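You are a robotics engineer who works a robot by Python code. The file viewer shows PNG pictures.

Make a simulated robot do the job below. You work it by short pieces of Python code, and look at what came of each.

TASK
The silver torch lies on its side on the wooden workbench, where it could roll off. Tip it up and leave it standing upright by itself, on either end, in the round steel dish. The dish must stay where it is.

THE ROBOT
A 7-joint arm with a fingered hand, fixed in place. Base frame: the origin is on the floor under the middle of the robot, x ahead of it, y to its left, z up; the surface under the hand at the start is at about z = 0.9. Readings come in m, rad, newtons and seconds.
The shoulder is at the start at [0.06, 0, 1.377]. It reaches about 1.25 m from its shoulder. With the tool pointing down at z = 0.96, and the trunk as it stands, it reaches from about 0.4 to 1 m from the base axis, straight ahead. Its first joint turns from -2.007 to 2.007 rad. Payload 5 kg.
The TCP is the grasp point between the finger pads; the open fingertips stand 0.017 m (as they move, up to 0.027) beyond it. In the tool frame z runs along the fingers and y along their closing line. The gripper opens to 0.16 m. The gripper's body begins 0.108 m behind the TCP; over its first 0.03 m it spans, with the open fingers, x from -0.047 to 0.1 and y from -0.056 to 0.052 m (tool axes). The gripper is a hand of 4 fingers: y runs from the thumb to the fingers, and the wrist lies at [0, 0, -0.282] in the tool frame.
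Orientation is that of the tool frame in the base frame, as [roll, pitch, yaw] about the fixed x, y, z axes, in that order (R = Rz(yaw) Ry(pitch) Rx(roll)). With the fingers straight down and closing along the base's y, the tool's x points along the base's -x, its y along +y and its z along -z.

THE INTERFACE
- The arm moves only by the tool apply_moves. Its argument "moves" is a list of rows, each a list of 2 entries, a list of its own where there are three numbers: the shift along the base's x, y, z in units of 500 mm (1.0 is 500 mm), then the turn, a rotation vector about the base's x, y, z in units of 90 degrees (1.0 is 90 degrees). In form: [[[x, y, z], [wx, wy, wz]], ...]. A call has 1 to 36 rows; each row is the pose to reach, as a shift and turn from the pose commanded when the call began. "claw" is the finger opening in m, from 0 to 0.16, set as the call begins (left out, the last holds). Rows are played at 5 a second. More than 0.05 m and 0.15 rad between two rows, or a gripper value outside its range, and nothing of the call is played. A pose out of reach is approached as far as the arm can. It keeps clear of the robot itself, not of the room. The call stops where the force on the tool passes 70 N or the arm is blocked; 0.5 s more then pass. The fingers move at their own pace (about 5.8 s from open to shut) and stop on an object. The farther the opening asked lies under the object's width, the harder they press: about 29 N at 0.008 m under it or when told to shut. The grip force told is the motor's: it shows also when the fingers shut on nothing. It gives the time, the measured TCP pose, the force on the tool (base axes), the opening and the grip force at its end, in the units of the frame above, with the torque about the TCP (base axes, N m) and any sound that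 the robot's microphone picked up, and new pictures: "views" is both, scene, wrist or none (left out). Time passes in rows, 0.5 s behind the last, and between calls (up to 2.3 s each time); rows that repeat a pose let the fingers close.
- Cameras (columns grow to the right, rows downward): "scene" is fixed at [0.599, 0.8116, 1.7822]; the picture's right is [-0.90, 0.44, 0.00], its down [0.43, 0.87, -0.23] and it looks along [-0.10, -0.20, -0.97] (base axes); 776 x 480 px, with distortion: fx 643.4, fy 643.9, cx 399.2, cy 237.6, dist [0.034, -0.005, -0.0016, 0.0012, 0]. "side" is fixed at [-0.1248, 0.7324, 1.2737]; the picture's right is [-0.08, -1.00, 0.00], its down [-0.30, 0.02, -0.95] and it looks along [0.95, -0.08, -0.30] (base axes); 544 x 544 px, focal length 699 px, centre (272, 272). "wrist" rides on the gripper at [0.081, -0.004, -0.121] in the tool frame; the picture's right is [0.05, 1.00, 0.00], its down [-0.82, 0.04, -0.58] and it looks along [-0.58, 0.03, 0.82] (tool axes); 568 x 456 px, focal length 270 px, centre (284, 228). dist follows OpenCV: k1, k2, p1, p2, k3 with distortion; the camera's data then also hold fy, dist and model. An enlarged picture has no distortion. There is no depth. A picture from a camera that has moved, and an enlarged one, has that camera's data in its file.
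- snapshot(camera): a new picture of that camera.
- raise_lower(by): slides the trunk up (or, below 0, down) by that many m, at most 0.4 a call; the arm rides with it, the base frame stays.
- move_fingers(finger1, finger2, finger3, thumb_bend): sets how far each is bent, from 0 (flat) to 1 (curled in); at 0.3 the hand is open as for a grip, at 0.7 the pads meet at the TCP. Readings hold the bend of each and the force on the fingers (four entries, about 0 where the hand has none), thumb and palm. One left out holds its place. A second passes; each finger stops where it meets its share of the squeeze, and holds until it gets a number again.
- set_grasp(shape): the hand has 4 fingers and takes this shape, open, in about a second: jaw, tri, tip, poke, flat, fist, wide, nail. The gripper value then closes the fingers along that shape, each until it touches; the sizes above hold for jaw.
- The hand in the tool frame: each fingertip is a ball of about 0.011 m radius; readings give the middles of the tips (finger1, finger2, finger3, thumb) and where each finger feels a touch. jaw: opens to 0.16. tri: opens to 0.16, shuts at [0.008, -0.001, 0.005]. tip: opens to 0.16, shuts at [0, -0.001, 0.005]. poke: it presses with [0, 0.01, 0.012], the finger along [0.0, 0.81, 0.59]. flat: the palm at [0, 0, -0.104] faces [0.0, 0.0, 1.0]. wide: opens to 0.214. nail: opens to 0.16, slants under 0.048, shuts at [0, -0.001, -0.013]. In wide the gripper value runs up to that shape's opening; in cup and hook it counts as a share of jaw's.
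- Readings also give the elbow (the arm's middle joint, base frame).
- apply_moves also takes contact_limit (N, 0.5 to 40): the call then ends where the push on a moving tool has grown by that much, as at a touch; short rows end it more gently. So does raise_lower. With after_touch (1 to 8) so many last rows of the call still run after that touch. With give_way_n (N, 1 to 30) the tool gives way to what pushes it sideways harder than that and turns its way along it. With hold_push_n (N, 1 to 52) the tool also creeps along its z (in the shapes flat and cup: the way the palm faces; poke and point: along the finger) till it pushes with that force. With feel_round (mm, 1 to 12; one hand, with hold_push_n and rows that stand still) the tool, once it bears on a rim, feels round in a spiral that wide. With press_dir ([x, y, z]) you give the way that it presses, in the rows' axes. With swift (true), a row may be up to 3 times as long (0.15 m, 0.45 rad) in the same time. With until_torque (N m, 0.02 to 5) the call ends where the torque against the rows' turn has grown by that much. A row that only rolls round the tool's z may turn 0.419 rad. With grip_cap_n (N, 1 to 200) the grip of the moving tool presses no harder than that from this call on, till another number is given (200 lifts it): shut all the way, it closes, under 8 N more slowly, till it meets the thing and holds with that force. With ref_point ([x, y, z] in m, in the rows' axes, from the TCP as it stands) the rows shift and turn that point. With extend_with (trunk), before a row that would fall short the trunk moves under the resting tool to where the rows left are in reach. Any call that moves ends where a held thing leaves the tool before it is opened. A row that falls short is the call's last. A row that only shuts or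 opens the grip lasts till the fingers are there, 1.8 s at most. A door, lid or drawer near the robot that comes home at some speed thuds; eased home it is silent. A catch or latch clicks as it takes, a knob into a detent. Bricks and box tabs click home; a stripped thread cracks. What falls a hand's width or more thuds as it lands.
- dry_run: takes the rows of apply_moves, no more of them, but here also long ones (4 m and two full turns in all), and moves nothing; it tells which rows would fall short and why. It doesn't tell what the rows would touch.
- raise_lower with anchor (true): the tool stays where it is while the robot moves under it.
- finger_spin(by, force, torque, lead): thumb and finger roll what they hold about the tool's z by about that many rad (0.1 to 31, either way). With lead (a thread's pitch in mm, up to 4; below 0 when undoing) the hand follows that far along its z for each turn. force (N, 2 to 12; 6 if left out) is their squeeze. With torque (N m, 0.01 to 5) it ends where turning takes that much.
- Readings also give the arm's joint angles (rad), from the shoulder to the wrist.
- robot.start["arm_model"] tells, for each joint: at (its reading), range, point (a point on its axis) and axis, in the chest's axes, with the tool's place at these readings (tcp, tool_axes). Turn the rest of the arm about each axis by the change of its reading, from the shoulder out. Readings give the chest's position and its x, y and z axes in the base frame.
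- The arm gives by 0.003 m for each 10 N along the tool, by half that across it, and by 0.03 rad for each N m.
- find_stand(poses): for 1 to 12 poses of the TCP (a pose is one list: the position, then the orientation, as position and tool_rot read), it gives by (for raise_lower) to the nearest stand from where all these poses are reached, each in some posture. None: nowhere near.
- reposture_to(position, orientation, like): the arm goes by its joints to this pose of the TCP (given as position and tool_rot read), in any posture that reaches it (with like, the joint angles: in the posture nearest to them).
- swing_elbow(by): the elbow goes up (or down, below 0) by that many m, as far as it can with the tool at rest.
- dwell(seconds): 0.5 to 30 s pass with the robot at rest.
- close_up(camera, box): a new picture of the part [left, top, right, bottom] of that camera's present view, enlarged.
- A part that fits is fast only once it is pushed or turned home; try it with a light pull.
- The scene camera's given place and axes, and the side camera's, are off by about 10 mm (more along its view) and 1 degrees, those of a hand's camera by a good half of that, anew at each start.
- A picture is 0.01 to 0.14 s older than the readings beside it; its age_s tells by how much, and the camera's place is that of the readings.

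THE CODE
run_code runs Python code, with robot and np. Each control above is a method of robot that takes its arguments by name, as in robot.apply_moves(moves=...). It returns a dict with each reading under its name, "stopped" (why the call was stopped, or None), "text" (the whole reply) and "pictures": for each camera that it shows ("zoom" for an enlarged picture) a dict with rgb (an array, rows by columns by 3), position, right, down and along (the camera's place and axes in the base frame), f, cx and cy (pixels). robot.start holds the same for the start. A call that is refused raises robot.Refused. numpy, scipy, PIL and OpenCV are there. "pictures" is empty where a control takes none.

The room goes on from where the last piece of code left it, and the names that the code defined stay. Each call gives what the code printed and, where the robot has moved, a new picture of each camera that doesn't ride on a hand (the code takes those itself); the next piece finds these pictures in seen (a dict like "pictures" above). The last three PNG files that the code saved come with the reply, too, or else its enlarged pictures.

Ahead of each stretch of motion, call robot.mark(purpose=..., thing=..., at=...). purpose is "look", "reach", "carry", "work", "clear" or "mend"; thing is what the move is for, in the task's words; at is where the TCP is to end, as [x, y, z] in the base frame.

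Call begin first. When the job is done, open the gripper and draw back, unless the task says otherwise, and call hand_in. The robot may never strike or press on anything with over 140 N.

Request:
begin()

```text
The code runs in /workdir/runs/start0.
time_s: 0.0
position: [0.4167, 0.6029, 1.1252]
tool_rot: [3.141, 0.0, -3.141]
ft_force: [-0.3, 0.9, 0.0]
torque: [0.01, 0.01, 0.0]
gripper_width: 0.16
grasp_force: 0.0
shape: jaw
bend: [0.3, 0.3, 0.3, 0.3]
finger forces: [0.0, 0.1, 0.1, 0.0, 0.1, 0.0]
fingertips: [[0.0304, 0.0896, 0.0065], [-0.0003, 0.0887, 0.0073], [-0.0299, 0.0898, 0.0067], [-0.0005, -0.0924, 0.0039]]
joint angles: [-0.956, 0.724, 0.112, 1.696, -0.112, 0.728, -0.445]
elbow: [0.2646, 0.2977, 1.7225]
trunk travel left (down, up): [-0.732, 0.258]
chest position: [-0.0002, 0.0002, 1.377]
chest axes: [[1.0, 0.0, 0.0], [0.0, 1.0, -0.0003], [0.0, 0.0003, 1.0]]
at 0 s; pictures: scene, side
```

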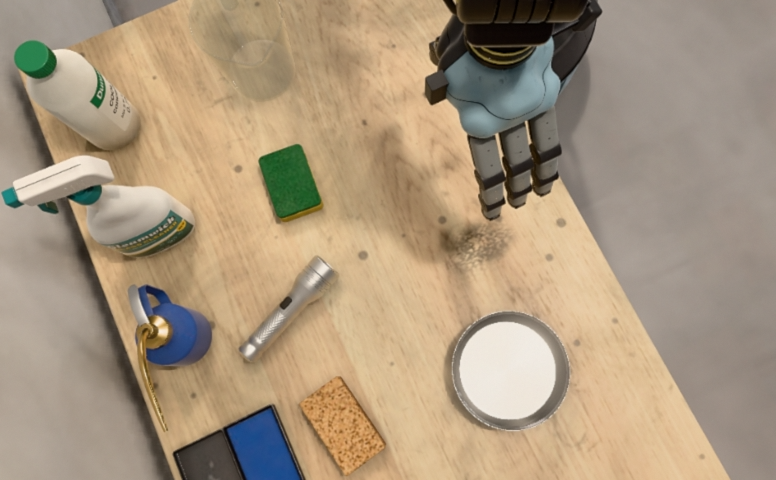

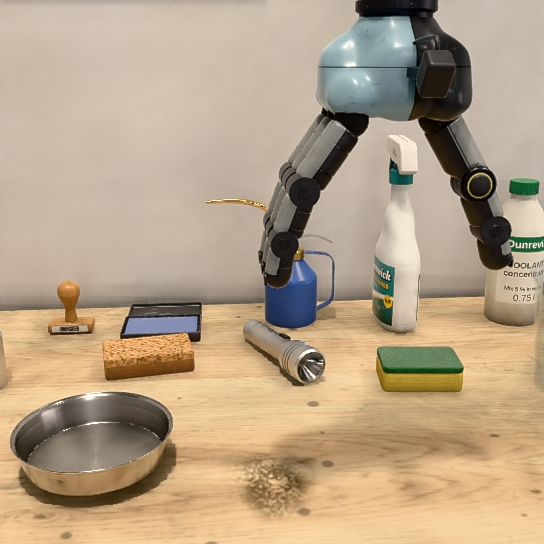

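```python
print(robot.start.keys())
print(robot.start['arm_model'])
for k,v in robot.start['pictures'].items():
    print(k,{a:b for a,b in v.items() if a!='rgb'})
from PIL import Image
z1=robot.close_up(camera='scene',box=[220,240,360,380])
z2=robot.close_up(camera='side',box=[225,295,345,415])
z3=robot.snapshot(camera='wrist')
for i,z in enumerate([z1,z2,z3]):
    for k,v in z['pictures'].items():
        print(k,v['rgb'].shape,{a:b for a,b in v.items() if a!='rgb'})
        Image.fromarray(v['rgb']).save(f'z{i}.png')
```

```text
dict_keys(['stopped', 'text', 'time_s', 'position', 'tool_rot', 'ft_force', 'torque', 'gripper_width', 'grasp_force', 'shape', 'bend', 'finger forces', 'fingertips', 'joint angles', 'elbow', 'trunk travel left (down, up)', 'chest position', 'chest axes', 'pictures', 'arm_model'])
{'at': [-0.95714, 0.72379, 0.1124, 1.69611, -0.11188, 0.72798, -0.44558], 'range': [[-1.95477, 1.95477], [-0.31416, 2.70526], [-2.56563, 2.56563], [0.03491, 2.56563], [-2.86234, 2.86234], [-2.00713, 2.00713], [-3.00197, 3.00197]], 'point': [[0.0599, -0.0004, -0.0999], [0.0599, -0.0005, 0.0001], [0.117, 0.0806, 0.1123], [0.2648, 0.2988, 0.3458], [0.3253, 0.4142, 0.2644], [0.4152, 0.6024, 0.0305], [0.4152, 0.6024, -0.0395]], 'axis': [[0.0, 0.0003, -1.0], [-0.8175, 0.5759, 0.0002], [0.3813, 0.5411, 0.7495], [-0.8608, 0.5035, 0.0744], [0.2868, 0.6007, -0.7463], [-0.9023, 0.4311, 0.0001], [0.0, 0.0003, -1.0]], 'slides': [False, False, False, False, False, False, False], 'tcp': [0.4152, 0.6025, -0.2512], 'tool_axes': [[-1.0, 0.0, 0.0], [0.0, 1.0, 0.0003], [0.0, 0.0003, -1.0]]}
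scene {'position': array([0.599 , 0.8116, 1.7822]), 'right': array([-0.8971,  0.4419,  0.    ]), 'down': array([ 0.4304,  0.8737, -0.2266]), 'along': array([-0.1001, -0.2032, -0.974 ]), 'f': 643.4, 'cx': 399.2, 'cy': 237.6, 'fy': 643.9, 'dist': array([ 0.034 , -0.005 , -0.0016,  0.0012,  0.    ]), 'model': 'radial', 'age_s': 0.084}
wrist {'position': array([0.3345, 0.5993, 1.2453]), 'right': array([-5.300e-02,  9.986e-01, -2.000e-04]), 'down': array([0.8148, 0.0434, 0.5781]), 'along': array([ 0.5772,  0.0305, -0.8159]), 'f': 269.9, 'cx': 284.0, 'cy': 228.0, 'age_s': 0.108}
side {'position': array([-0.1248,  0.7324,  1.2737]), 'right': array([-0.081 , -0.9967,  0.    ]), 'down': array([-0.3035,  0.0247, -0.9525]), 'along': array([ 0.9494, -0.0772, -0.3045]), 'f': 699.4, 'cx': 272.0, 'cy': 272.0, 'age_s': 0.103}
zoom (481, 776, 3) {'position': array([0.599 , 0.8116, 1.7822]), 'right': array([-0.8971,  0.4419,  0.    ]), 'down': array([ 0.4304,  0.8737, -0.2266]), 'along': array([-0.1001, -0.2032, -0.974 ]), 'f': 2213.5, 'cx': 763.2, 'cy': -8.3, 'age_s': 0.084}
zoom (544, 544, 3) {'position': array([-0.1248,  0.7324,  1.2737]), 'right': array([-0.081 , -0.9967,  0.    ]), 'down': array([-0.3035,  0.0247, -0.9525]), 'along': array([ 0.9494, -0.0772, -0.3045]), 'f': 3170.5, 'cx': 213.1, 'cy': -104.3, 'age_s': 0.103}
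wrist (456, 568, 3) {'position': array([0.3345, 0.5993, 1.2453]), 'right': array([-5.300e-02,  9.986e-01, -2.000e-04]), 'down': array([0.8148, 0.0434, 0.5781]), 'along': array([ 0.5772,  0.0305, -0.8159]), 'f': 269.9, 'cx': 284.0, 'cy': 228.0, 'age_s': 0.108}
at 0 s; pictures: z0.png, z1.png, z2.png
```

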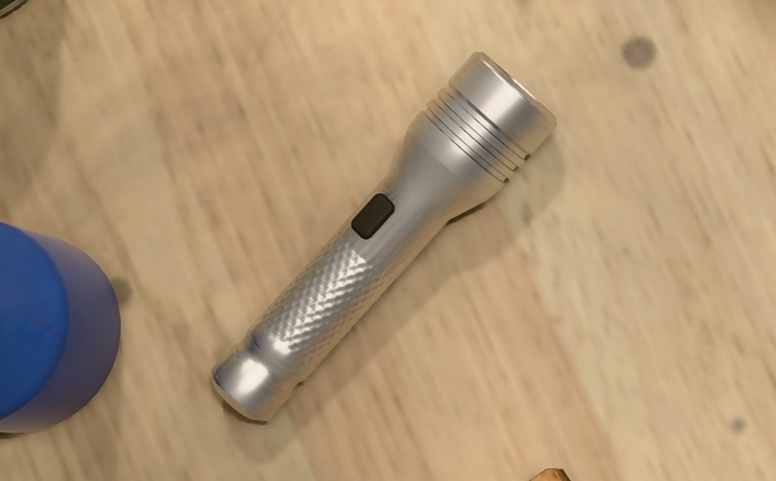

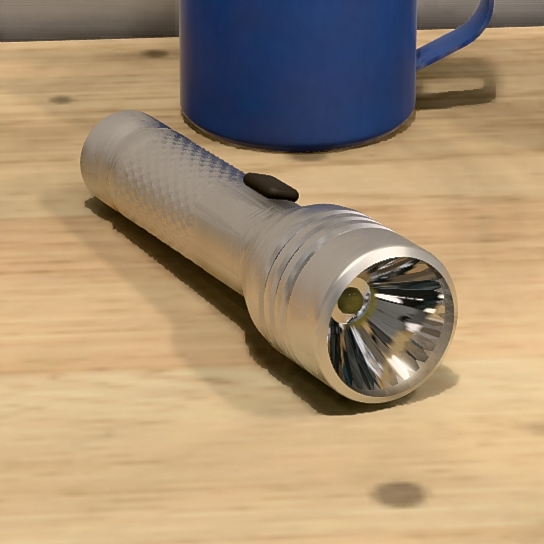

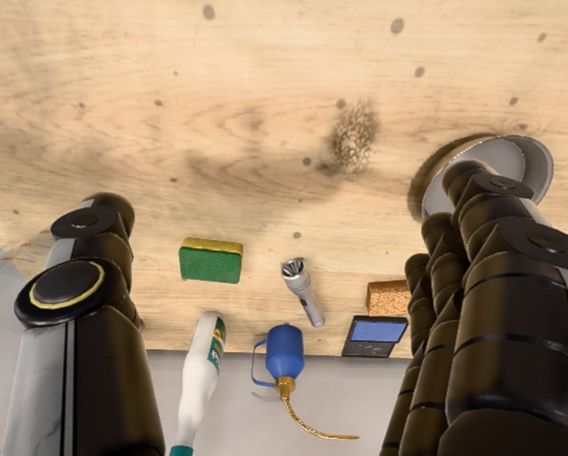

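```python
import cv2
P0=robot.start['pictures']
def ray(c,u,v):
    fy=c.get('fy',c['f'])
    if 'dist' in c and c['dist'] is not None:
        K=np.array([[c['f'],0,c['cx']],[0,fy,c['cy']],[0,0,1.]])
        x,y=cv2.undistortPoints(np.array([[[u,v]]],float),K,np.array(c['dist'],float))[0,0]
    else:
        x=(u-c['cx'])/c['f'];y=(v-c['cy'])/fy
    d=np.array(c['along'])+x*np.array(c['right'])+y*np.array(c['down'])
    return np.array(c['position']),d/np.linalg.norm(d)
def onz(c,u,v,z):
    p,d=ray(c,u,v);return p+d*(z-p[2])/d[2]
def tri(*rs):
    A=np.zeros((3,3));b=np.zeros(3)
    for p,d in rs:
        M=np.eye(3)-np.outer(d,d);A+=M;b+=M@p
    x=np.linalg.solve(A,b)
    return x,[round(float(np.linalg.norm(np.cross(x-p,d))),4) for p,d in rs]
def proj(c,X):
    d=np.array(X)-c['position'];z=d@c['along'];x=d@c['right']/z;y=d@c['down']/z
    if 'dist' in c:
        k1,k2,p1,p2,k3=c['dist'];r2=x*x+y*y;s=1+k1*r2+k2*r2*r2
        x,y=x*s+2*p1*x*y+p2*(r2+2*x*x),y*s+p1*(r2+2*y*y)+2*p2*x*y
    return np.array([c['cx']+c['f']*x,c['cy']+c.get('fy',c['f'])*y])
np.set_printoptions(precision=4,suppress=True)
Zs=z1['pictures']['zoom'];Zd=z2['pictures']['zoom'];W0=z3['pictures']['wrist']
print('knot',tri(ray(Zs,638,52),ray(Zd,398,494)),tri(ray(Zs,638,52),ray(W0,297,235.5)),tri(ray(Zd,398,494),ray(W0,297,235.5)))
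print('head',tri(ray(Zs,519,87),ray(Zd,392,324)),tri(ray(Zs,519,87),ray(W0,293,268)))
print('switch',tri(ray(Zs,373,215),ray(Zd,272,184)))
print('tail',tri(ray(Zs,238,398),ray(Zd,120,156)))
a=robot.close_up(camera='scene',box=[430,295,590,445])
b=robot.close_up(camera='side',box=[0,360,190,520])
c=robot.close_up(camera='wrist',box=[240,220,370,340])
for i,z in enumerate([a,b,c]):
    for k,v in z['pictures'].items():
        print(k,v['rgb'].shape,{a_:b_ for a_,b_ in v.items() if a_!='rgb'})
        Image.fromarray(v['rgb']).save(f'z{i}.png')
Ds=a['pictures']['zoom'];Dd=b['pictures']['zoom'];Zw=c['pictures']['zoom']
```

```text
knot (array([0.5651, 0.629 , 0.8976]), [0.0018, 0.0018]) (array([0.5671, 0.6324, 0.9324]), [0.0021, 0.0021]) (array([0.6055, 0.6304, 0.878 ]), [0.0059, 0.0059])
head (array([0.6143, 0.6249, 0.9197]), [0.0012, 0.0012]) (array([0.6142, 0.629 , 0.9511]), [0.0016, 0.0016])
switch (array([0.6858, 0.6483, 0.9295]), [0.0018, 0.0018])
tail (array([0.7642, 0.6864, 0.9069]), [0.002, 0.002])
zoom (481, 776, 3) {'position': array([0.599 , 0.8116, 1.7822]), 'right': array([-0.8971,  0.4419,  0.    ]), 'down': array([ 0.4304,  0.8737, -0.2266]), 'along': array([-0.1001, -0.2032, -0.974 ]), 'f': 2069.3, 'cx': 33.1, 'cy': -184.2, 'age_s': 0.084}
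zoom (544, 544, 3) {'position': array([-0.1248,  0.7324,  1.2737]), 'right': array([-0.081 , -0.9967,  0.    ]), 'down': array([-0.3035,  0.0247, -0.9525]), 'along': array([ 0.9494, -0.0772, -0.3045]), 'f': 2002.4, 'cx': 778.8, 'cy': -209.0, 'age_s': 0.103}
zoom (456, 568, 3) {'position': array([0.3345, 0.5993, 1.2453]), 'right': array([-0.053 ,  0.9986, -0.0002]), 'down': array([0.8148, 0.0434, 0.5781]), 'along': array([ 0.5772,  0.0305, -0.8159]), 'f': 1025.7, 'cx': 204.2, 'cy': 30.4, 'age_s': 0.108}
at 0 s; pictures: z0.png, z1.png, z2.png
```

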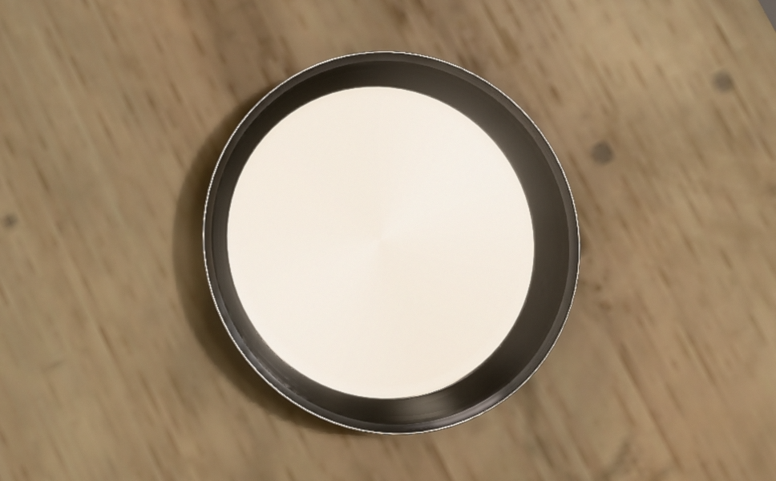

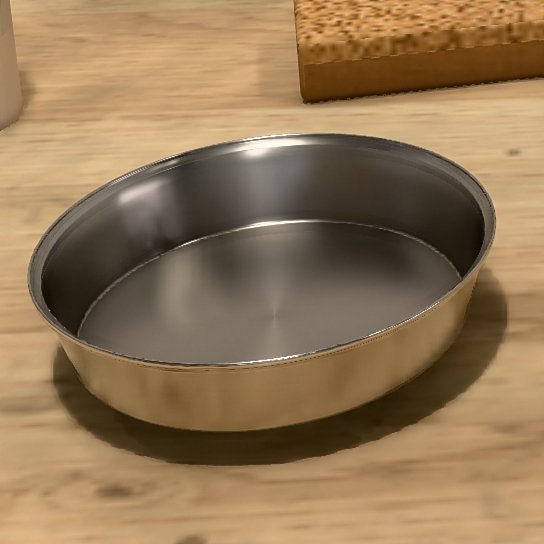

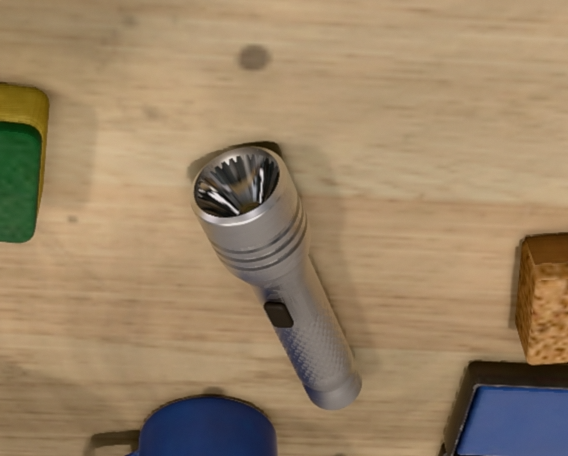

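```python
from scipy.spatial.transform import Rotation as Rot
from PIL import ImageDraw
def Rof(r): return Rot.from_euler('xyz',r['tool_rot']).as_matrix()
def tips(r): return np.array(r['position'])+np.array(r['fingertips'])@Rof(r).T
T0=tips(robot.start);print(T0)
Hs=robot.close_up(camera='scene',box=[450,130,590,230])['pictures']['zoom']
Hd=robot.close_up(camera='side',box=[245,60,535,350])['pictures']['zoom']
def ov(c,pts,rad,name):
    im=Image.fromarray(c['rgb']).copy();d=ImageDraw.Draw(im)
    for X in pts:
        u,v=proj(c,X);r=rad*c['f']/((np.array(X)-c['position'])@c['along'])
        d.ellipse([u-r,v-r,u+r,v+r],outline=(255,0,0))
    im.save(name)
ov(Hs,T0,0.011,'z0.png');ov(Hd,T0,0.011,'z1.png')
def ortho(c,z,x0,x1,y0,y1,res=0.001):
    xs=np.arange(x1,x0,-res);ys=np.arange(y1,y0,-res)
    X=np.stack(np.meshgrid(xs,ys,indexing='ij'),-1);X=np.concatenate([X,np.full(X.shape[:2]+(1,),z)],-1)
    uv=proj(c,X.reshape(-1,3)).reshape(2,*X.shape[:2]).astype(np.float32)
    return cv2.remap(c['rgb'],uv[0]-.5,uv[1]-.5,cv2.INTER_CUBIC)
Image.fromarray(np.concatenate([ortho(P0[k],0.9,0.25,0.9,0.4,1.0) for k in ['scene','side','wrist']],1)).save('z2.png')
```

```text
[[0.3862 0.6925 1.1188]
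 [0.4169 0.6916 1.118 ]
 [0.4465 0.6927 1.1186]
 [0.4173 0.5105 1.1212]]
at 0 s; pictures: z0.png, z1.png, z2.png
```

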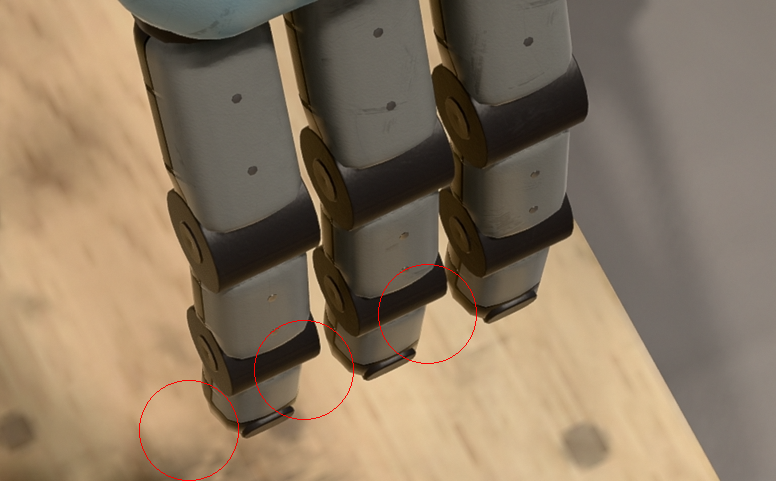

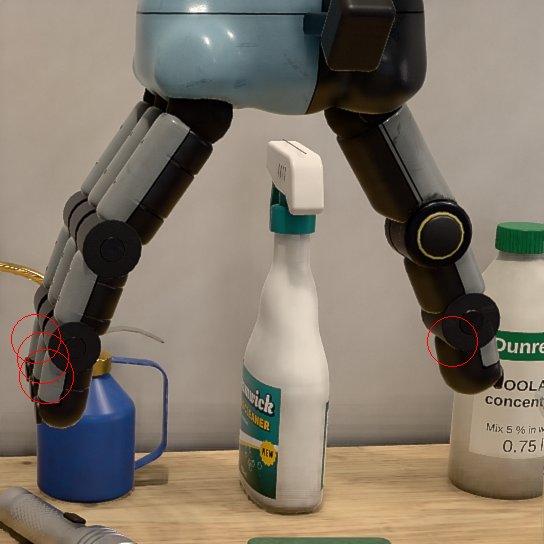

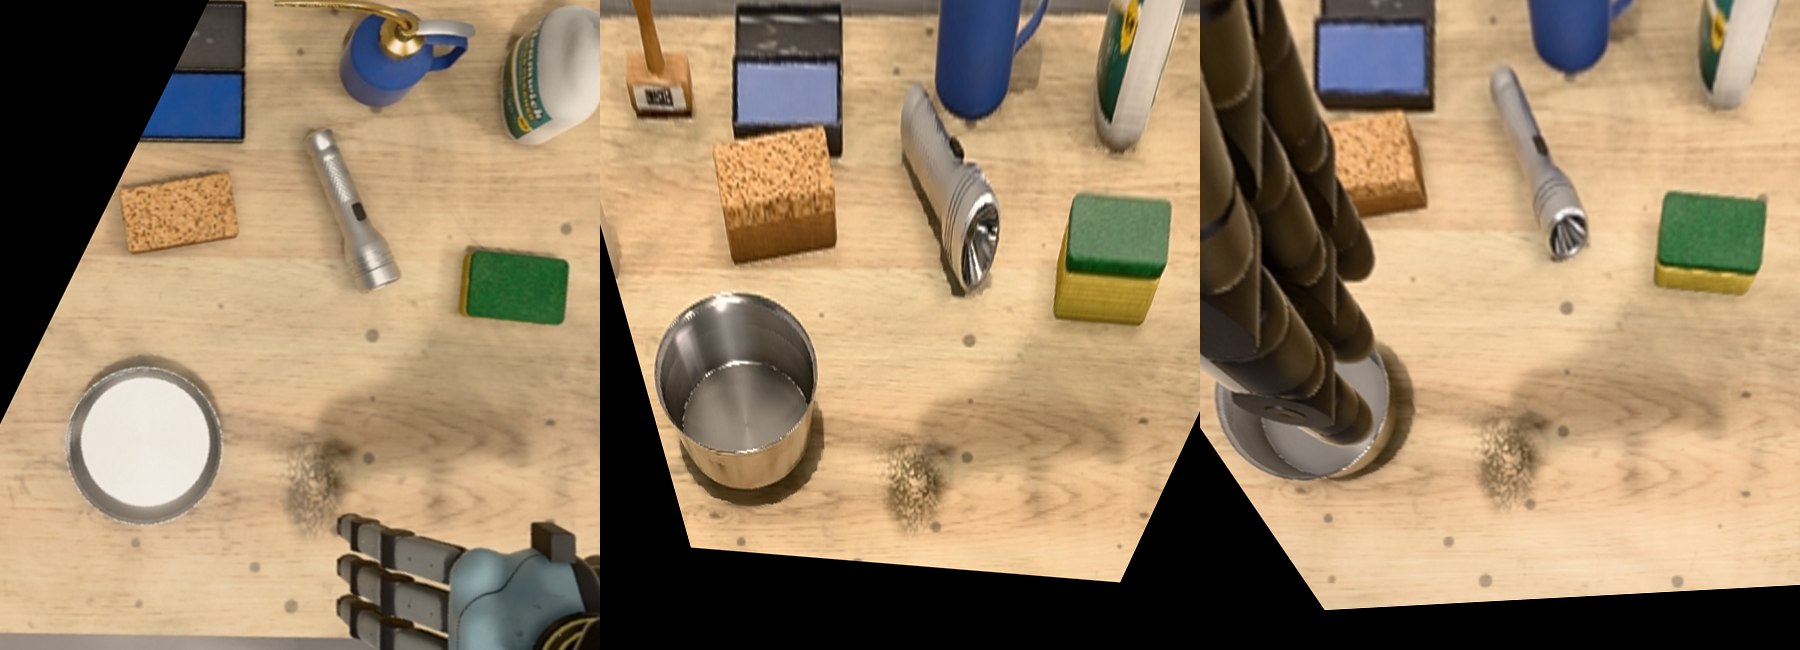

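```python
from scipy.optimize import least_squares
from scipy import ndimage as ndi
kn={'scene':{1:(372,335.5),2:(369,458),3:(135.5,542),4:(255,567),5:(291,607),6:(138,604),7:(550,423)},
'side':{1:(369,341),2:(367,457),3:(141,541),7:(544,420),9:(335,526),10:(540,513)},
'wrist':{1:(366.5,308),2:(363,432),3:(128,518),4:(248,541),5:(285,580),6:(131,579),7:(546,395),9:(331,503),10:(543,489)}}
obs=[]
for k in kn:
    g=ortho(P0[k],0.9,0.25,0.9,0.4,1.0).astype(float).mean(2)
    dg=ndi.gaussian_filter(g,8)-ndi.gaussian_filter(g,2)
    for i,(u,v) in kn[k].items():
        u0,v0=int(round(u)),int(round(v));w=dg[v0-6:v0+7,u0-6:u0+7];w=np.clip(w-0.5*w.max(),0,None)
        cv_,cu=ndi.center_of_mass(w);uu=u0-6+cu;vv=v0-6+cv_
        if abs(uu-u)+abs(vv-v)>3: uu,vv=u,v
        X=np.array([0.9-vv*.001,1-uu*.001,0.9])
        obs.append((k,P0[k],i,proj(P0[k],X)))
fix=[('scene',Hs,T0[2],(245,388)),('scene',Hs,T0[1],(366,330)),('scene',Hs,T0[0],(489,273)),('side',Hd,T0[0],(62,401)),('side',Hd,T0[3],(470,368))]
R0=Rof(robot.start)
def corr(c,p,Rt=None):
    c=dict(c);Rt=np.eye(3) if Rt is None else Rt
    R=Rot.from_rotvec(Rt@p[3:6]).as_matrix()
    c['position']=c['position']+Rt@p[:3]
    for a in['right','down','along']:c[a]=R@c[a]
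    return c
ids=sorted({o[2] for o in obs});cn=['scene','side','wrist']
def res(x):
    cp={k:x[6*i:6*i+6] for i,k in enumerate(cn)};zt=x[18];K={i:np.r_[x[19+2*j:21+2*j],zt] for j,i in enumerate(ids)}
    r=[]
    for k,c,i,uv in obs: r+=list((proj(corr(c,cp[k],R0 if k=='wrist' else None),K[i])-uv)/0.5)
    for k,c,X,uv in fix: r+=list((proj(corr(c,cp[k]),X)-uv)/(8 if k=='scene' else 4))
    for k in cn:
        s=0.55 if k=='wrist' else 1
        r+=list(cp[k][:3]/(0.008*s))+list(cp[k][3:]/(0.014*s))
    r.append((zt-0.9)/0.01)
    return np.array(r)
x0=np.r_[np.zeros(18),0.9,np.concatenate([onz([o for o in obs if o[2]==i][0][1],*[o for o in obs if o[2]==i][0][3],0.9)[:2] for i in ids])]
S=least_squares(res,x0,x_scale=0.01);print(S.cost,S.x[:19]);print(S.fun.round(1))
print('sd',np.sqrt(np.diag(np.linalg.inv(S.jac.T@S.jac)))[18:22])
CP={k:S.x[6*i:6*i+6] for i,k in enumerate(cn)};ZT=S.x[18]
zs=corr(Zs,CP['scene']);zd=corr(Zd,CP['side']);zw=corr(Zw,CP['wrist'],R0);ds=corr(Ds,CP['scene']);dd=corr(Dd,CP['side'])
print('knot',tri(ray(zs,638,52),ray(zd,398,494),ray(zw,254,57)))
print('head',tri(ray(zs,519,87),ray(zd,392,324),ray(zw,237,184)))
print('switch',tri(ray(zs,373,215),ray(zd,272,184),ray(zw,279,314)))
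print('tail',tri(ray(zs,238,398),ray(zd,120,156),ray(zw,335,388)))
print('dish floor',tri(ray(ds,381,242),ray(dd,274,316)))
print('dish rim',tri(ray(ds,392,242),ray(dd,268,240)))
```

```text
8.190088215977635 [ 0.0023  0.0022 -0.0014  0.0023 -0.0174  0.0111  0.0056  0.0068  0.005
 -0.005  -0.0071 -0.0008  0.004   0.0005  0.0023  0.0063  0.0008 -0.0029
  0.902 ]
[ 0.4 -0.2  0.1  0.2 -0.1 -0.2  0.4  0.2 -0.   0.3 -0.1 -0.  -0.7 -0.1
  0.4 -0.7  0.4  0.2 -0.4  0.   0.4  1.4  0.1  0.3 -0.6 -1.2  0.5  0.2
  0.3  0.2 -0.4 -0.1 -0.3  0.1 -0.2 -0.1  0.1 -0.   0.7  0.6  0.2  0.3
 -0.6 -1.1  0.4  0.  -0.2 -0.2  0.  -0.  -0.1  0.3 -0.3 -0.2  0.3  0.3
 -0.2  0.2 -1.2  0.8  0.7  0.8  0.6 -0.4 -0.5 -0.1  0.9  0.1  0.5  0.8
  0.1 -0.4  0.2]
sd [0.0024 0.0026 0.0017 0.002 ]
knot (array([0.5847, 0.6328, 0.9013]), [0.0005, 0.0007, 0.0006])
head (array([0.6335, 0.6291, 0.9251]), [0.0006, 0.0002, 0.0004])
switch (array([0.7038, 0.6532, 0.9359]), [0.0001, 0.0005, 0.0005])
tail (array([0.7822, 0.6915, 0.9153]), [0.0005, 0.0012, 0.0015])
dish floor (array([0.4782, 0.8576, 0.9122]), [0.0001, 0.0001])
dish rim (array([0.4783, 0.8578, 0.9407]), [0.0004, 0.0004])
at 0 s; pictures: none, as the robot has not moved
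```

```python
Os=robot.close_up(camera='scene',box=[100,270,260,440])['pictures']['zoom']
Od=robot.close_up(camera='side',box=[190,175,350,335])['pictures']['zoom']
Image.fromarray(Os['rgb']).save('z0.png');Image.fromarray(Od['rgb']).save('z1.png')
sc=corr(P0['scene'],CP['scene']);sd=corr(P0['side'],CP['side'])
print('spout tip',tri(ray(sc,166,430),ray(sd,206,202)))
# dish circles
def circ_fit(items,x0):
    def f(p):
        return [ (np.linalg.norm(onz(c,u,v,p[2])[:2]-p[:2])-p[3])*1000 for c,pts in items for u,v in pts]
    s=least_squares(f,x0);return s.x,s.fun.round(1)
print('rim',circ_fit([(ds,[(203,238),(580,246),(386,51),(398,434)]),(dd,[(28,278),(496,220),(310,133),(200,367)])],[.478,.857,.94,.075]))
print('floor',circ_fit([(ds,[(227,240),(534,246),(376,86),(386,399)]),(dd,[(310,220),(78,333),(461,277),(180,246),(400,233)])],[.478,.857,.91,.06]))
H=np.array([0.6335,0.6291,0.924]);T=np.array([0.7822,0.6915,0.9165]);u=(T-H)/np.linalg.norm(T-H);print(u,np.linalg.norm(T-H))
for a_,b_,z in [((478,52),(557,121),.923),((337,236),(396,287),.92),((211,372),(268,421),.917)]:
    A,B=onz(zs,*a_,z),onz(zs,*b_,z);print(np.linalg.norm(A-B),(A+B)/2,((A+B)/2-H)@u)
az=np.arctan2(u[1],u[0])
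def Rgrasp(az,tilt):
    # tilt>0: fingers lean toward the head
    h=np.array([np.cos(az),np.sin(az),0]);z=-np.cos(tilt)*np.array([0,0,1.])-np.sin(tilt)*h
    x=np.cos(tilt)*h-np.sin(tilt)*np.array([0,0,1.]);return np.c_[x,np.cross(z,x),z]
for s in [0.095,0.105]:
  for t in [3,0,-3,-6]:
    p=H+u*s;p[2]=0.93
    r=robot.find_stand(poses=[list(p)+list(Rot.from_matrix(Rgrasp(az,np.radians(t))).as_euler('xyz'))])
    w=p-0.282*Rgrasp(az,np.radians(t))[:,2]
    print(s,t,np.hypot(w[0]-.06,w[1]),r['text'])
```

```text
spout tip (array([0.8521, 0.7501, 1.0803]), [0.0014, 0.0014])
rim (array([0.4781, 0.8571, 0.9418, 0.0745]), array([ 0.2, -0.1,  0.1, -0.3,  0.1, -0.3,  0.2,  0.2]))
floor (array([0.4781, 0.8569, 0.9127, 0.0629]), array([-0.1, -0.2,  0.1, -0.1,  0.2,  0.2,  0.2, -0.1, -0.3]))
[ 0.9211  0.3865 -0.0465] 0.16143636517216317
0.042183240097911016 [0.6339 0.6287 0.923 ] 0.0002933160012378315
0.030956777407437977 [0.7154 0.6655 0.92  ] 0.08968052637680984
0.02959242743194643 [0.7806 0.6914 0.917 ] 0.15992737153549233
0.095 3 0.9518709932791428 by: None
0.095 0 0.9382134292713681 by: None
0.095 -3 0.9245897093721044 by: None
0.095 -6 0.9110385469367468 by: -0.1
0.105 3 0.9611333587681984 by: None
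0.105 0 0.947453707723254 by: None
0.105 -3 0.9338069200925733 by: None
0.105 -6 0.9202317205156544 by: None
at 0 s; pictures: scene, side, z0.png, z1.png
```

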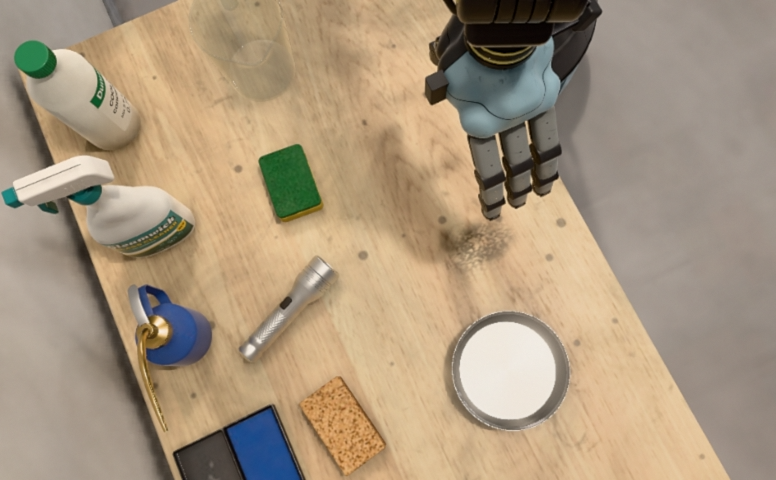

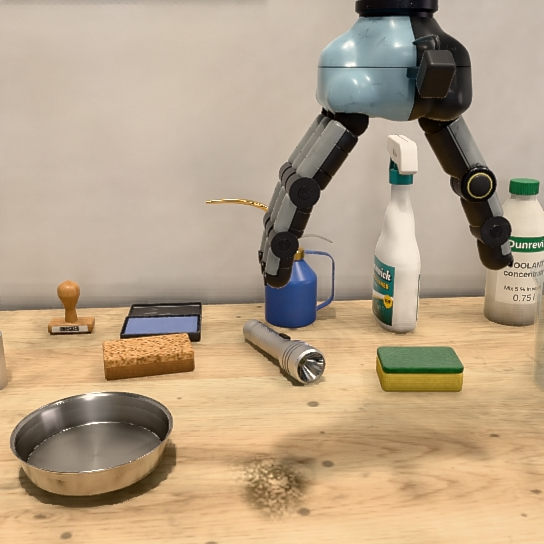

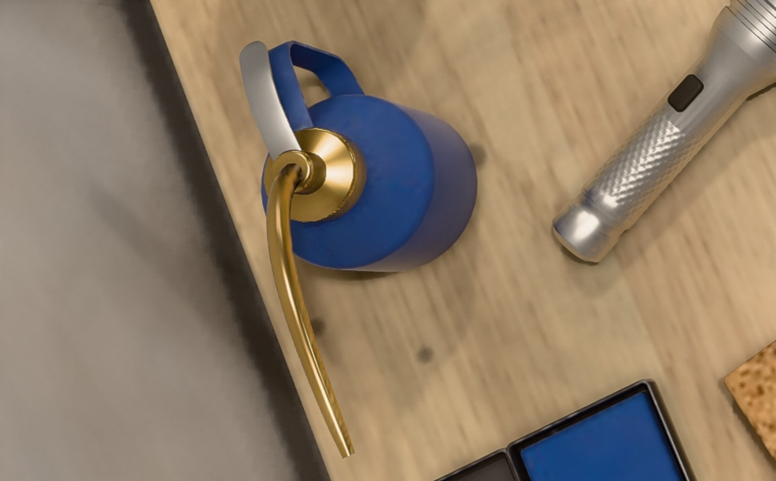

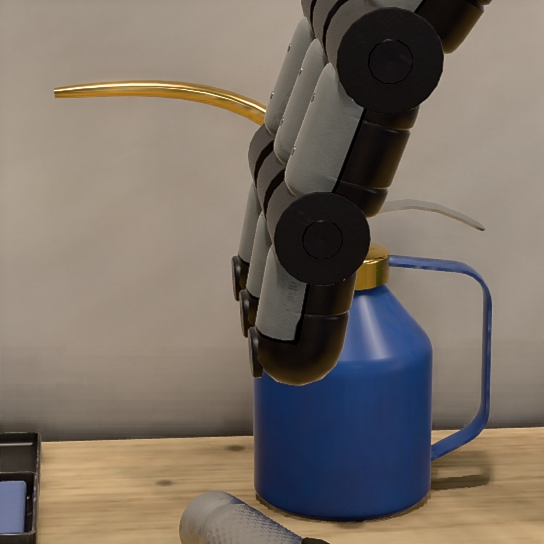

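```python
p0=np.array(robot.start['position'])
def row(p,R,pa,Ra):
    return [list(map(float,(np.array(p)-pa)/0.5)),list(map(float,Rot.from_matrix(R@Ra.T).as_rotvec()/(np.pi/2)))]
def interp(pa,Ra,pb,Rb,n):
    rv=Rot.from_matrix(Rb@Ra.T).as_rotvec()
    return [(pa+(pb-pa)*t,Rot.from_rotvec(rv*t).as_matrix()@Ra) for t in np.arange(1,n+1)/n]
for s in [0.095,0.105]:
  for t in [3,0,-3,-6]:
    p=H+u*s;p[2]=1.095
    rows=[row(a,b,p0,R0) for a,b in interp(p0,R0,p,Rgrasp(az,np.radians(t)),22)]
    r=robot.dry_run(moves=rows)
    print(s,t,r['text'])
print(r.keys())
```

```text
0.095 3 every row is in reach
fingertips at the last pose, as now bent (base frame): [[0.782, 0.594, 1.087], [0.754, 0.583, 1.088], [0.726, 0.571, 1.09], [0.684, 0.751, 1.091]]
0.095 0 every row is in reach
fingertips at the last pose, as now bent (base frame): [[0.782, 0.594, 1.088], [0.754, 0.583, 1.088], [0.727, 0.571, 1.088], [0.684, 0.751, 1.091]]
0.095 -3 every row is in reach
fingertips at the last pose, as now bent (base frame): [[0.782, 0.594, 1.09], [0.755, 0.583, 1.088], [0.727, 0.571, 1.087], [0.684, 0.751, 1.091]]
0.095 -6 every row is in reach
fingertips at the last pose, as now bent (base frame): [[0.783, 0.595, 1.091], [0.755, 0.583, 1.088], [0.727, 0.571, 1.085], [0.684, 0.751, 1.091]]
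0.105 3 every row is in reach
fingertips at the last pose, as now bent (base frame): [[0.791, 0.598, 1.087], [0.763, 0.586, 1.088], [0.736, 0.575, 1.09], [0.693, 0.754, 1.091]]
0.105 0 every row is in reach
fingertips at the last pose, as now bent (base frame): [[0.791, 0.598, 1.088], [0.764, 0.587, 1.088], [0.736, 0.575, 1.088], [0.693, 0.755, 1.091]]
0.105 -3 every row is in reach
fingertips at the last pose, as now bent (base frame): [[0.791, 0.598, 1.09], [0.764, 0.587, 1.088], [0.736, 0.575, 1.087], [0.693, 0.755, 1.091]]
0.105 -6 every row is in reach
fingertips at the last pose, as now bent (base frame): [[0.792, 0.598, 1.091], [0.764, 0.587, 1.088], [0.737, 0.575, 1.085], [0.694, 0.755, 1.091]]
dict_keys(['stopped', 'text', 'every row is in reach', 'fingertips at the last pose, as now bent (base frame)', 'pictures'])
at 0 s; pictures: scene, side
```

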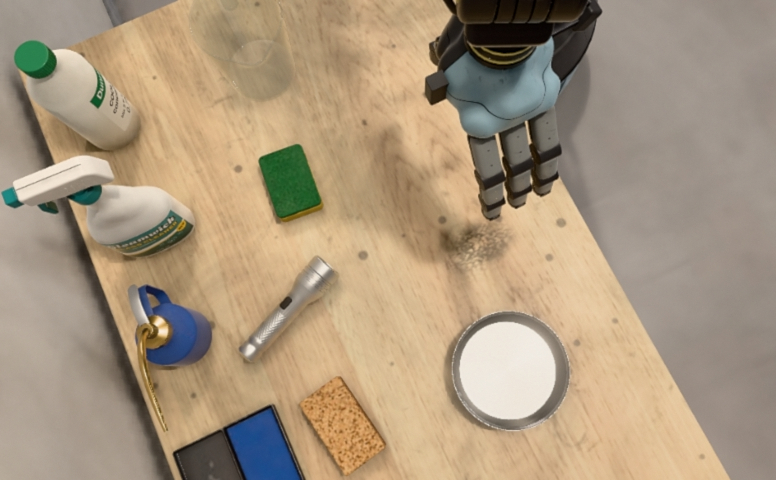

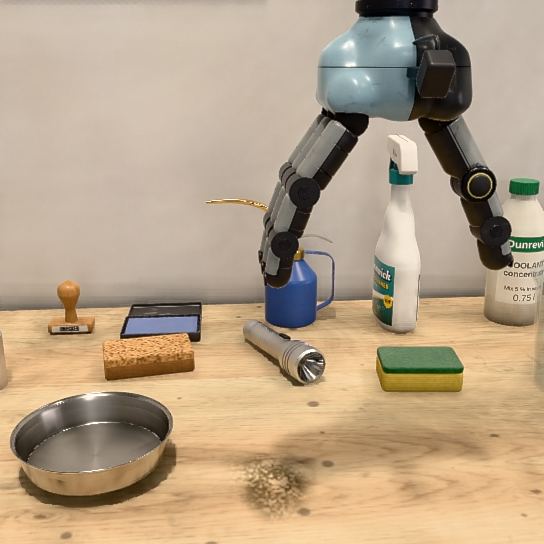

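```python
DISH=np.array([0.4781,0.857,0.9125])
Rg=Rgrasp(az,0.0);sg=0.103
pg=H+u*sg;ph=pg.copy();ph[2]=1.095
def Rfinal(ut,phi):
    # ut: torch axis (head->tail) in tool frame
    a=ut/np.linalg.norm(ut);z=np.array([0,0,1.]);b=z-a*(a@z);b/=np.linalg.norm(b)
    A=np.c_[a,b,np.cross(a,b)];h=np.array([np.cos(phi),np.sin(phi),0]);B=np.c_[z,h,np.cross(z,h)]
    return B@A.T
for phi in [25,40,50,60,70]:
    Rf=Rfinal(Rg.T@u,np.radians(phi));pf=DISH+[0,0,sg+0.165]
    path=interp(p0,R0,ph,Rg,8)+[(ph+[-.02,-.01,.08],Rg)]+interp(ph+[-.02,-.01,.08],Rg,pf+[0,0,.07],Rf,16)+[(pf,Rf),(pf-Rf[:,2]*.1,Rf)]
    r=robot.dry_run(moves=[row(a,b,p0,R0) for a,b in path]);print(phi,r['text'])
print(Rot.from_matrix(Rg@R0.T).as_rotvec())
```

```text
25 would fall short: row 21, 22, 23, 24, 25, 26, 27 (row 21: joint 5, 7 at its end (1 is at the shoulder); short by 0.019 m and 0.122 rad; another posture of the arm reaches the last pose; with extend_with the robot looks for a place from which the rows are in reach)
fingertips at the last pose, as now bent (base frame): [[0.429, 0.736, 1.207], [0.431, 0.736, 1.177], [0.432, 0.737, 1.147], [0.351, 0.9, 1.177]]
40 every row is in reach
fingertips at the last pose, as now bent (base frame): [[0.462, 0.727, 1.207], [0.463, 0.728, 1.177], [0.464, 0.729, 1.147], [0.344, 0.866, 1.177]]
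50 every row is in reach
fingertips at the last pose, as now bent (base frame): [[0.485, 0.727, 1.207], [0.486, 0.728, 1.177], [0.487, 0.729, 1.147], [0.344, 0.843, 1.177]]
60 every row is in reach
fingertips at the last pose, as now bent (base frame): [[0.508, 0.73, 1.207], [0.508, 0.732, 1.177], [0.509, 0.733, 1.147], [0.349, 0.82, 1.177]]
70 every row is in reach
fingertips at the last pose, as now bent (base frame): [[0.529, 0.738, 1.207], [0.529, 0.739, 1.177], [0.53, 0.74, 1.147], [0.357, 0.798, 1.177]]
[-0.0002  0.0008 -2.7449]
at 0 s; pictures: scene, side
```

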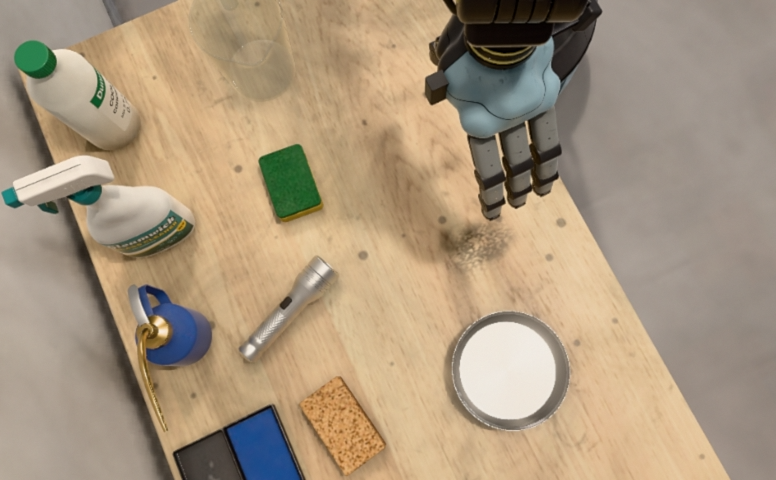

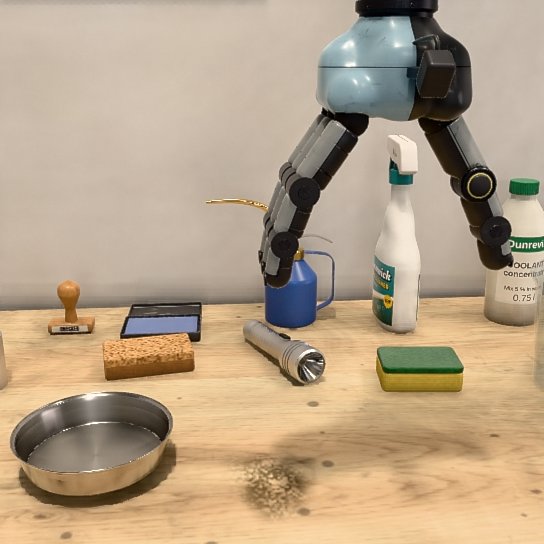

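```python
Js=robot.close_up(camera='scene',box=[160,0,340,120])['pictures']['zoom']
Jd=robot.close_up(camera='side',box=[344,200,544,400])['pictures']['zoom']
Image.fromarray(Js['rgb']).save('z0.png');Image.fromarray(Jd['rgb']).save('z1.png')
Jw=robot.close_up(camera='wrist',box=[0,180,160,400])['pictures']['zoom'];Image.fromarray(Jw['rgb']).save('z2.png')
print(onz(sc,264,70,0.902))
```

```text
[0.5994 0.3152 0.902 ]
at 0 s; pictures: z0.png, z1.png, z2.png
```

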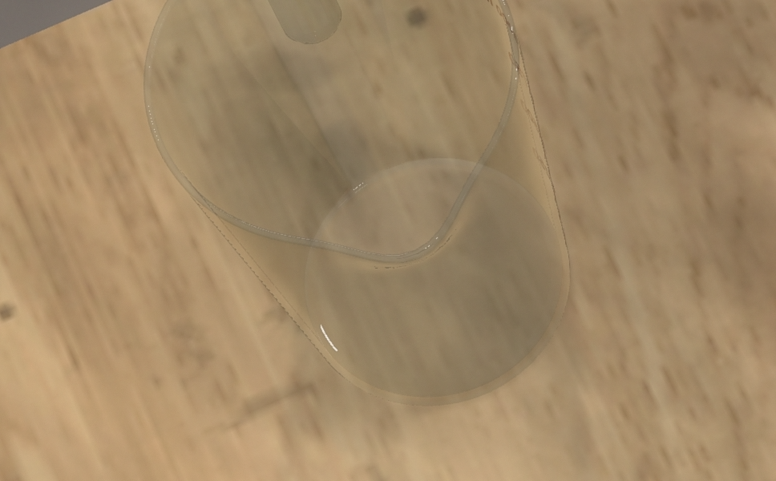

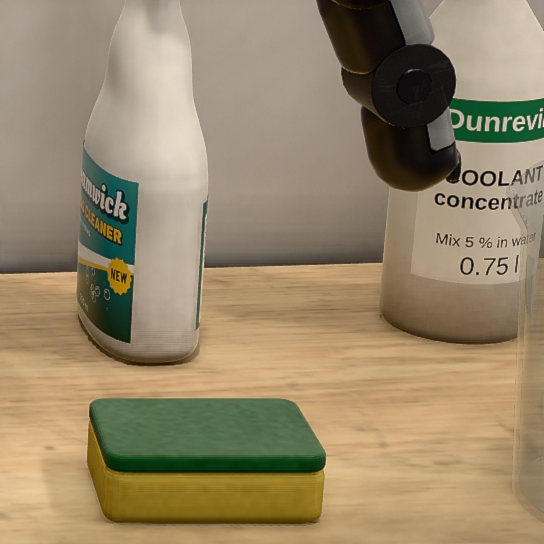

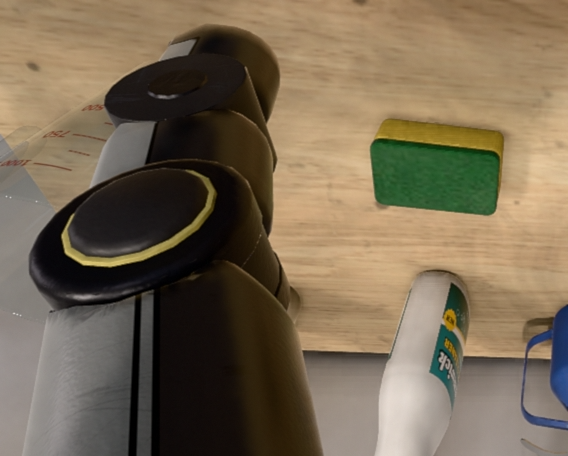

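```python
def ease(n,k=3):
    v=np.minimum(1,np.minimum(np.arange(1,n+1),np.arange(n,0,-1))/k);return np.cumsum(v)/v.sum()
def interp_e(pa,Ra,pb,Rb,n,k=3):
    rv=Rot.from_matrix(Rb@Ra.T).as_rotvec()
    return [(pa+(pb-pa)*t,Rot.from_rotvec(rv*t).as_matrix()@Ra) for t in ease(n,k)]
cmd=[p0.copy(),R0.copy()]
def go(path,**kw):
    r=robot.apply_moves(moves=[row(a,b,*cmd) for a,b in path],**kw)
    if r['stopped']: cmd[:]=[np.array(r['position']),Rof(r)]
    else: cmd[:]=[np.array(path[-1][0]),path[-1][1]]
    print(r['text']);return r
robot.mark(purpose='reach',thing='silver torch',at=[float(pg[0]),float(pg[1]),0.929])
r=go(interp_e(p0,R0,ph,Rg,22),claw=0.055,views='wrist')
print(ph)
w=corr(r['pictures']['wrist'],CP['wrist'],Rof(r))
ov(w,[H+u*s for s in [0,.07,.103,.161]],0.0155,'z0.png')
```

```text
time_s: 4.9
position: [0.7271, 0.6681, 1.0941]
tool_rot: [3.14, 0.004, 0.396]
ft_force: [-0.4, -0.5, -0.1]
torque: [0.02, -0.01, -0.02]
gripper_width: 0.0556
grasp_force: 0.0
shape: jaw
bend: [0.56, 0.56, 0.56, 0.56]
finger forces: [0.0, 0.0, 0.0, 0.1, 0.0, 0.0]
fingertips: [[0.0293, 0.0377, 0.0059], [-0.0001, 0.0377, 0.0063], [-0.0302, 0.0382, 0.0063], [-0.0006, -0.0402, 0.004]]
joint angles: [-0.909, 1.325, -0.466, 0.574, 0.468, 1.306, 1.829]
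elbow: [0.375, 0.3787, 1.4624]
joints allow a turn about the tool's z of: [1.222, -5.061]
trunk travel left (down, up): [-0.732, 0.258]
chest position: [0.0, 0.0005, 1.3771]
chest axes: [[1.0, 0.0, -0.0003], [0.0, 1.0, -0.0006], [0.0003, 0.0006, 1.0]]
[0.7284 0.6689 1.095 ]
at 5 s; pictures: scene, side, z0.png
```

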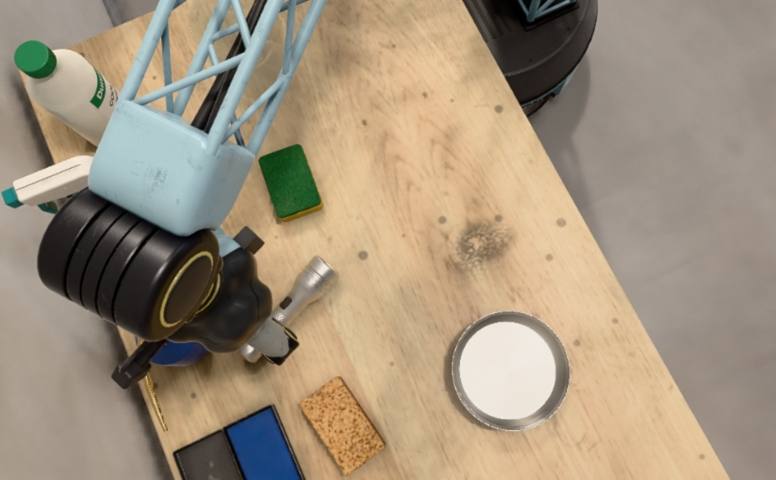

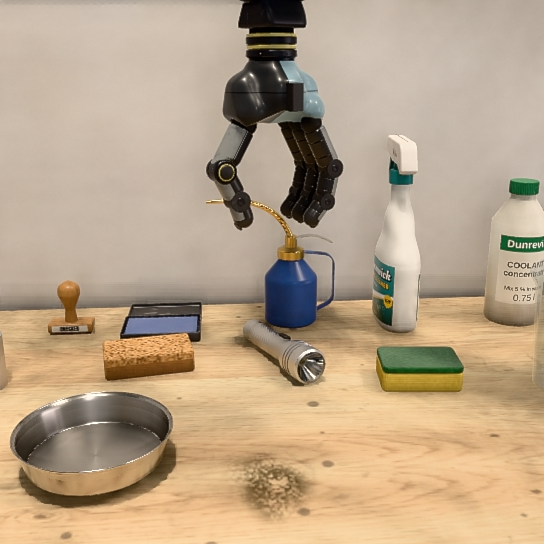

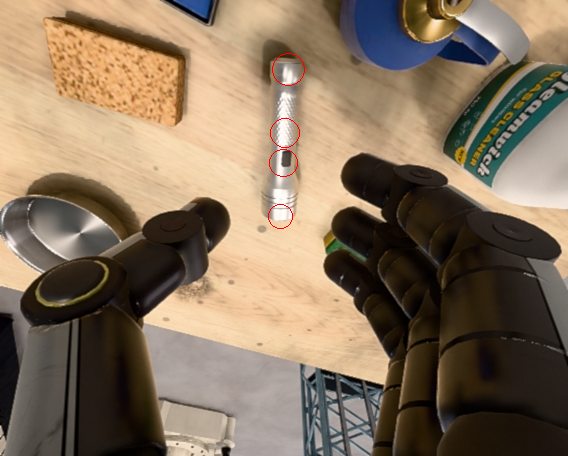

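```python
r1=r;R1=Rof(r1)
W1=robot.close_up(camera='wrist',box=[190,40,380,250])['pictures']['zoom']
W1b=robot.close_up(camera='wrist',box=[140,200,340,360])['pictures']['zoom']
K={i:np.r_[S.x[19+2*j:21+2*j],ZT] for j,i in enumerate(ids)}
def ring(c0,ax,rad,n=40):
    a=np.cross(ax,[0.3,0.5,0.81]);a/=np.linalg.norm(a);b=np.cross(ax,a)
    return [c0+rad*(a*np.cos(t)+b*np.sin(t)) for t in np.linspace(0,2*np.pi,n)]
def ovt(c,H,u,name,k=2):
    im=Image.fromarray(c['rgb']);im=im.resize((im.width*k,im.height*k),Image.BICUBIC);d=ImageDraw.Draw(im)
    for s,rad in [(0,.021),(.02,.021),(.07,.015),(.11,.015),(.161,.015)]:
        d.line([tuple(proj(c,X)*k) for X in ring(H+u*s,u,rad)],fill=(255,0,0))
    im.save(name)
ovt(corr(W1,CP['wrist'],R1),H,u,'z0.png')
ov(corr(W1b,CP['wrist'],R1),list(K.values()),0.012,'z1.png')
Hd1=robot.close_up(camera='side',box=[195,110,355,270])['pictures']['zoom']
ov(corr(Hd1,CP['side']),tips(r1),0.011,'z2.png')
for i in K: print(i,proj(corr(W1b,CP['wrist'],R1),K[i]))
```

```text
1 [352.1559  94.0489]
2 [265.2891 243.2844]
3 [-168.5127  214.8588]
4 [ 36.2067 296.9449]
5 [ 81.794  346.1965]
6 [-166.0456  279.3202]
7 [562.0831 293.3256]
9 [177.7409 298.55  ]
10 [485.5512 374.1005]
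at 5 s; pictures: z0.png, z1.png, z2.png
```

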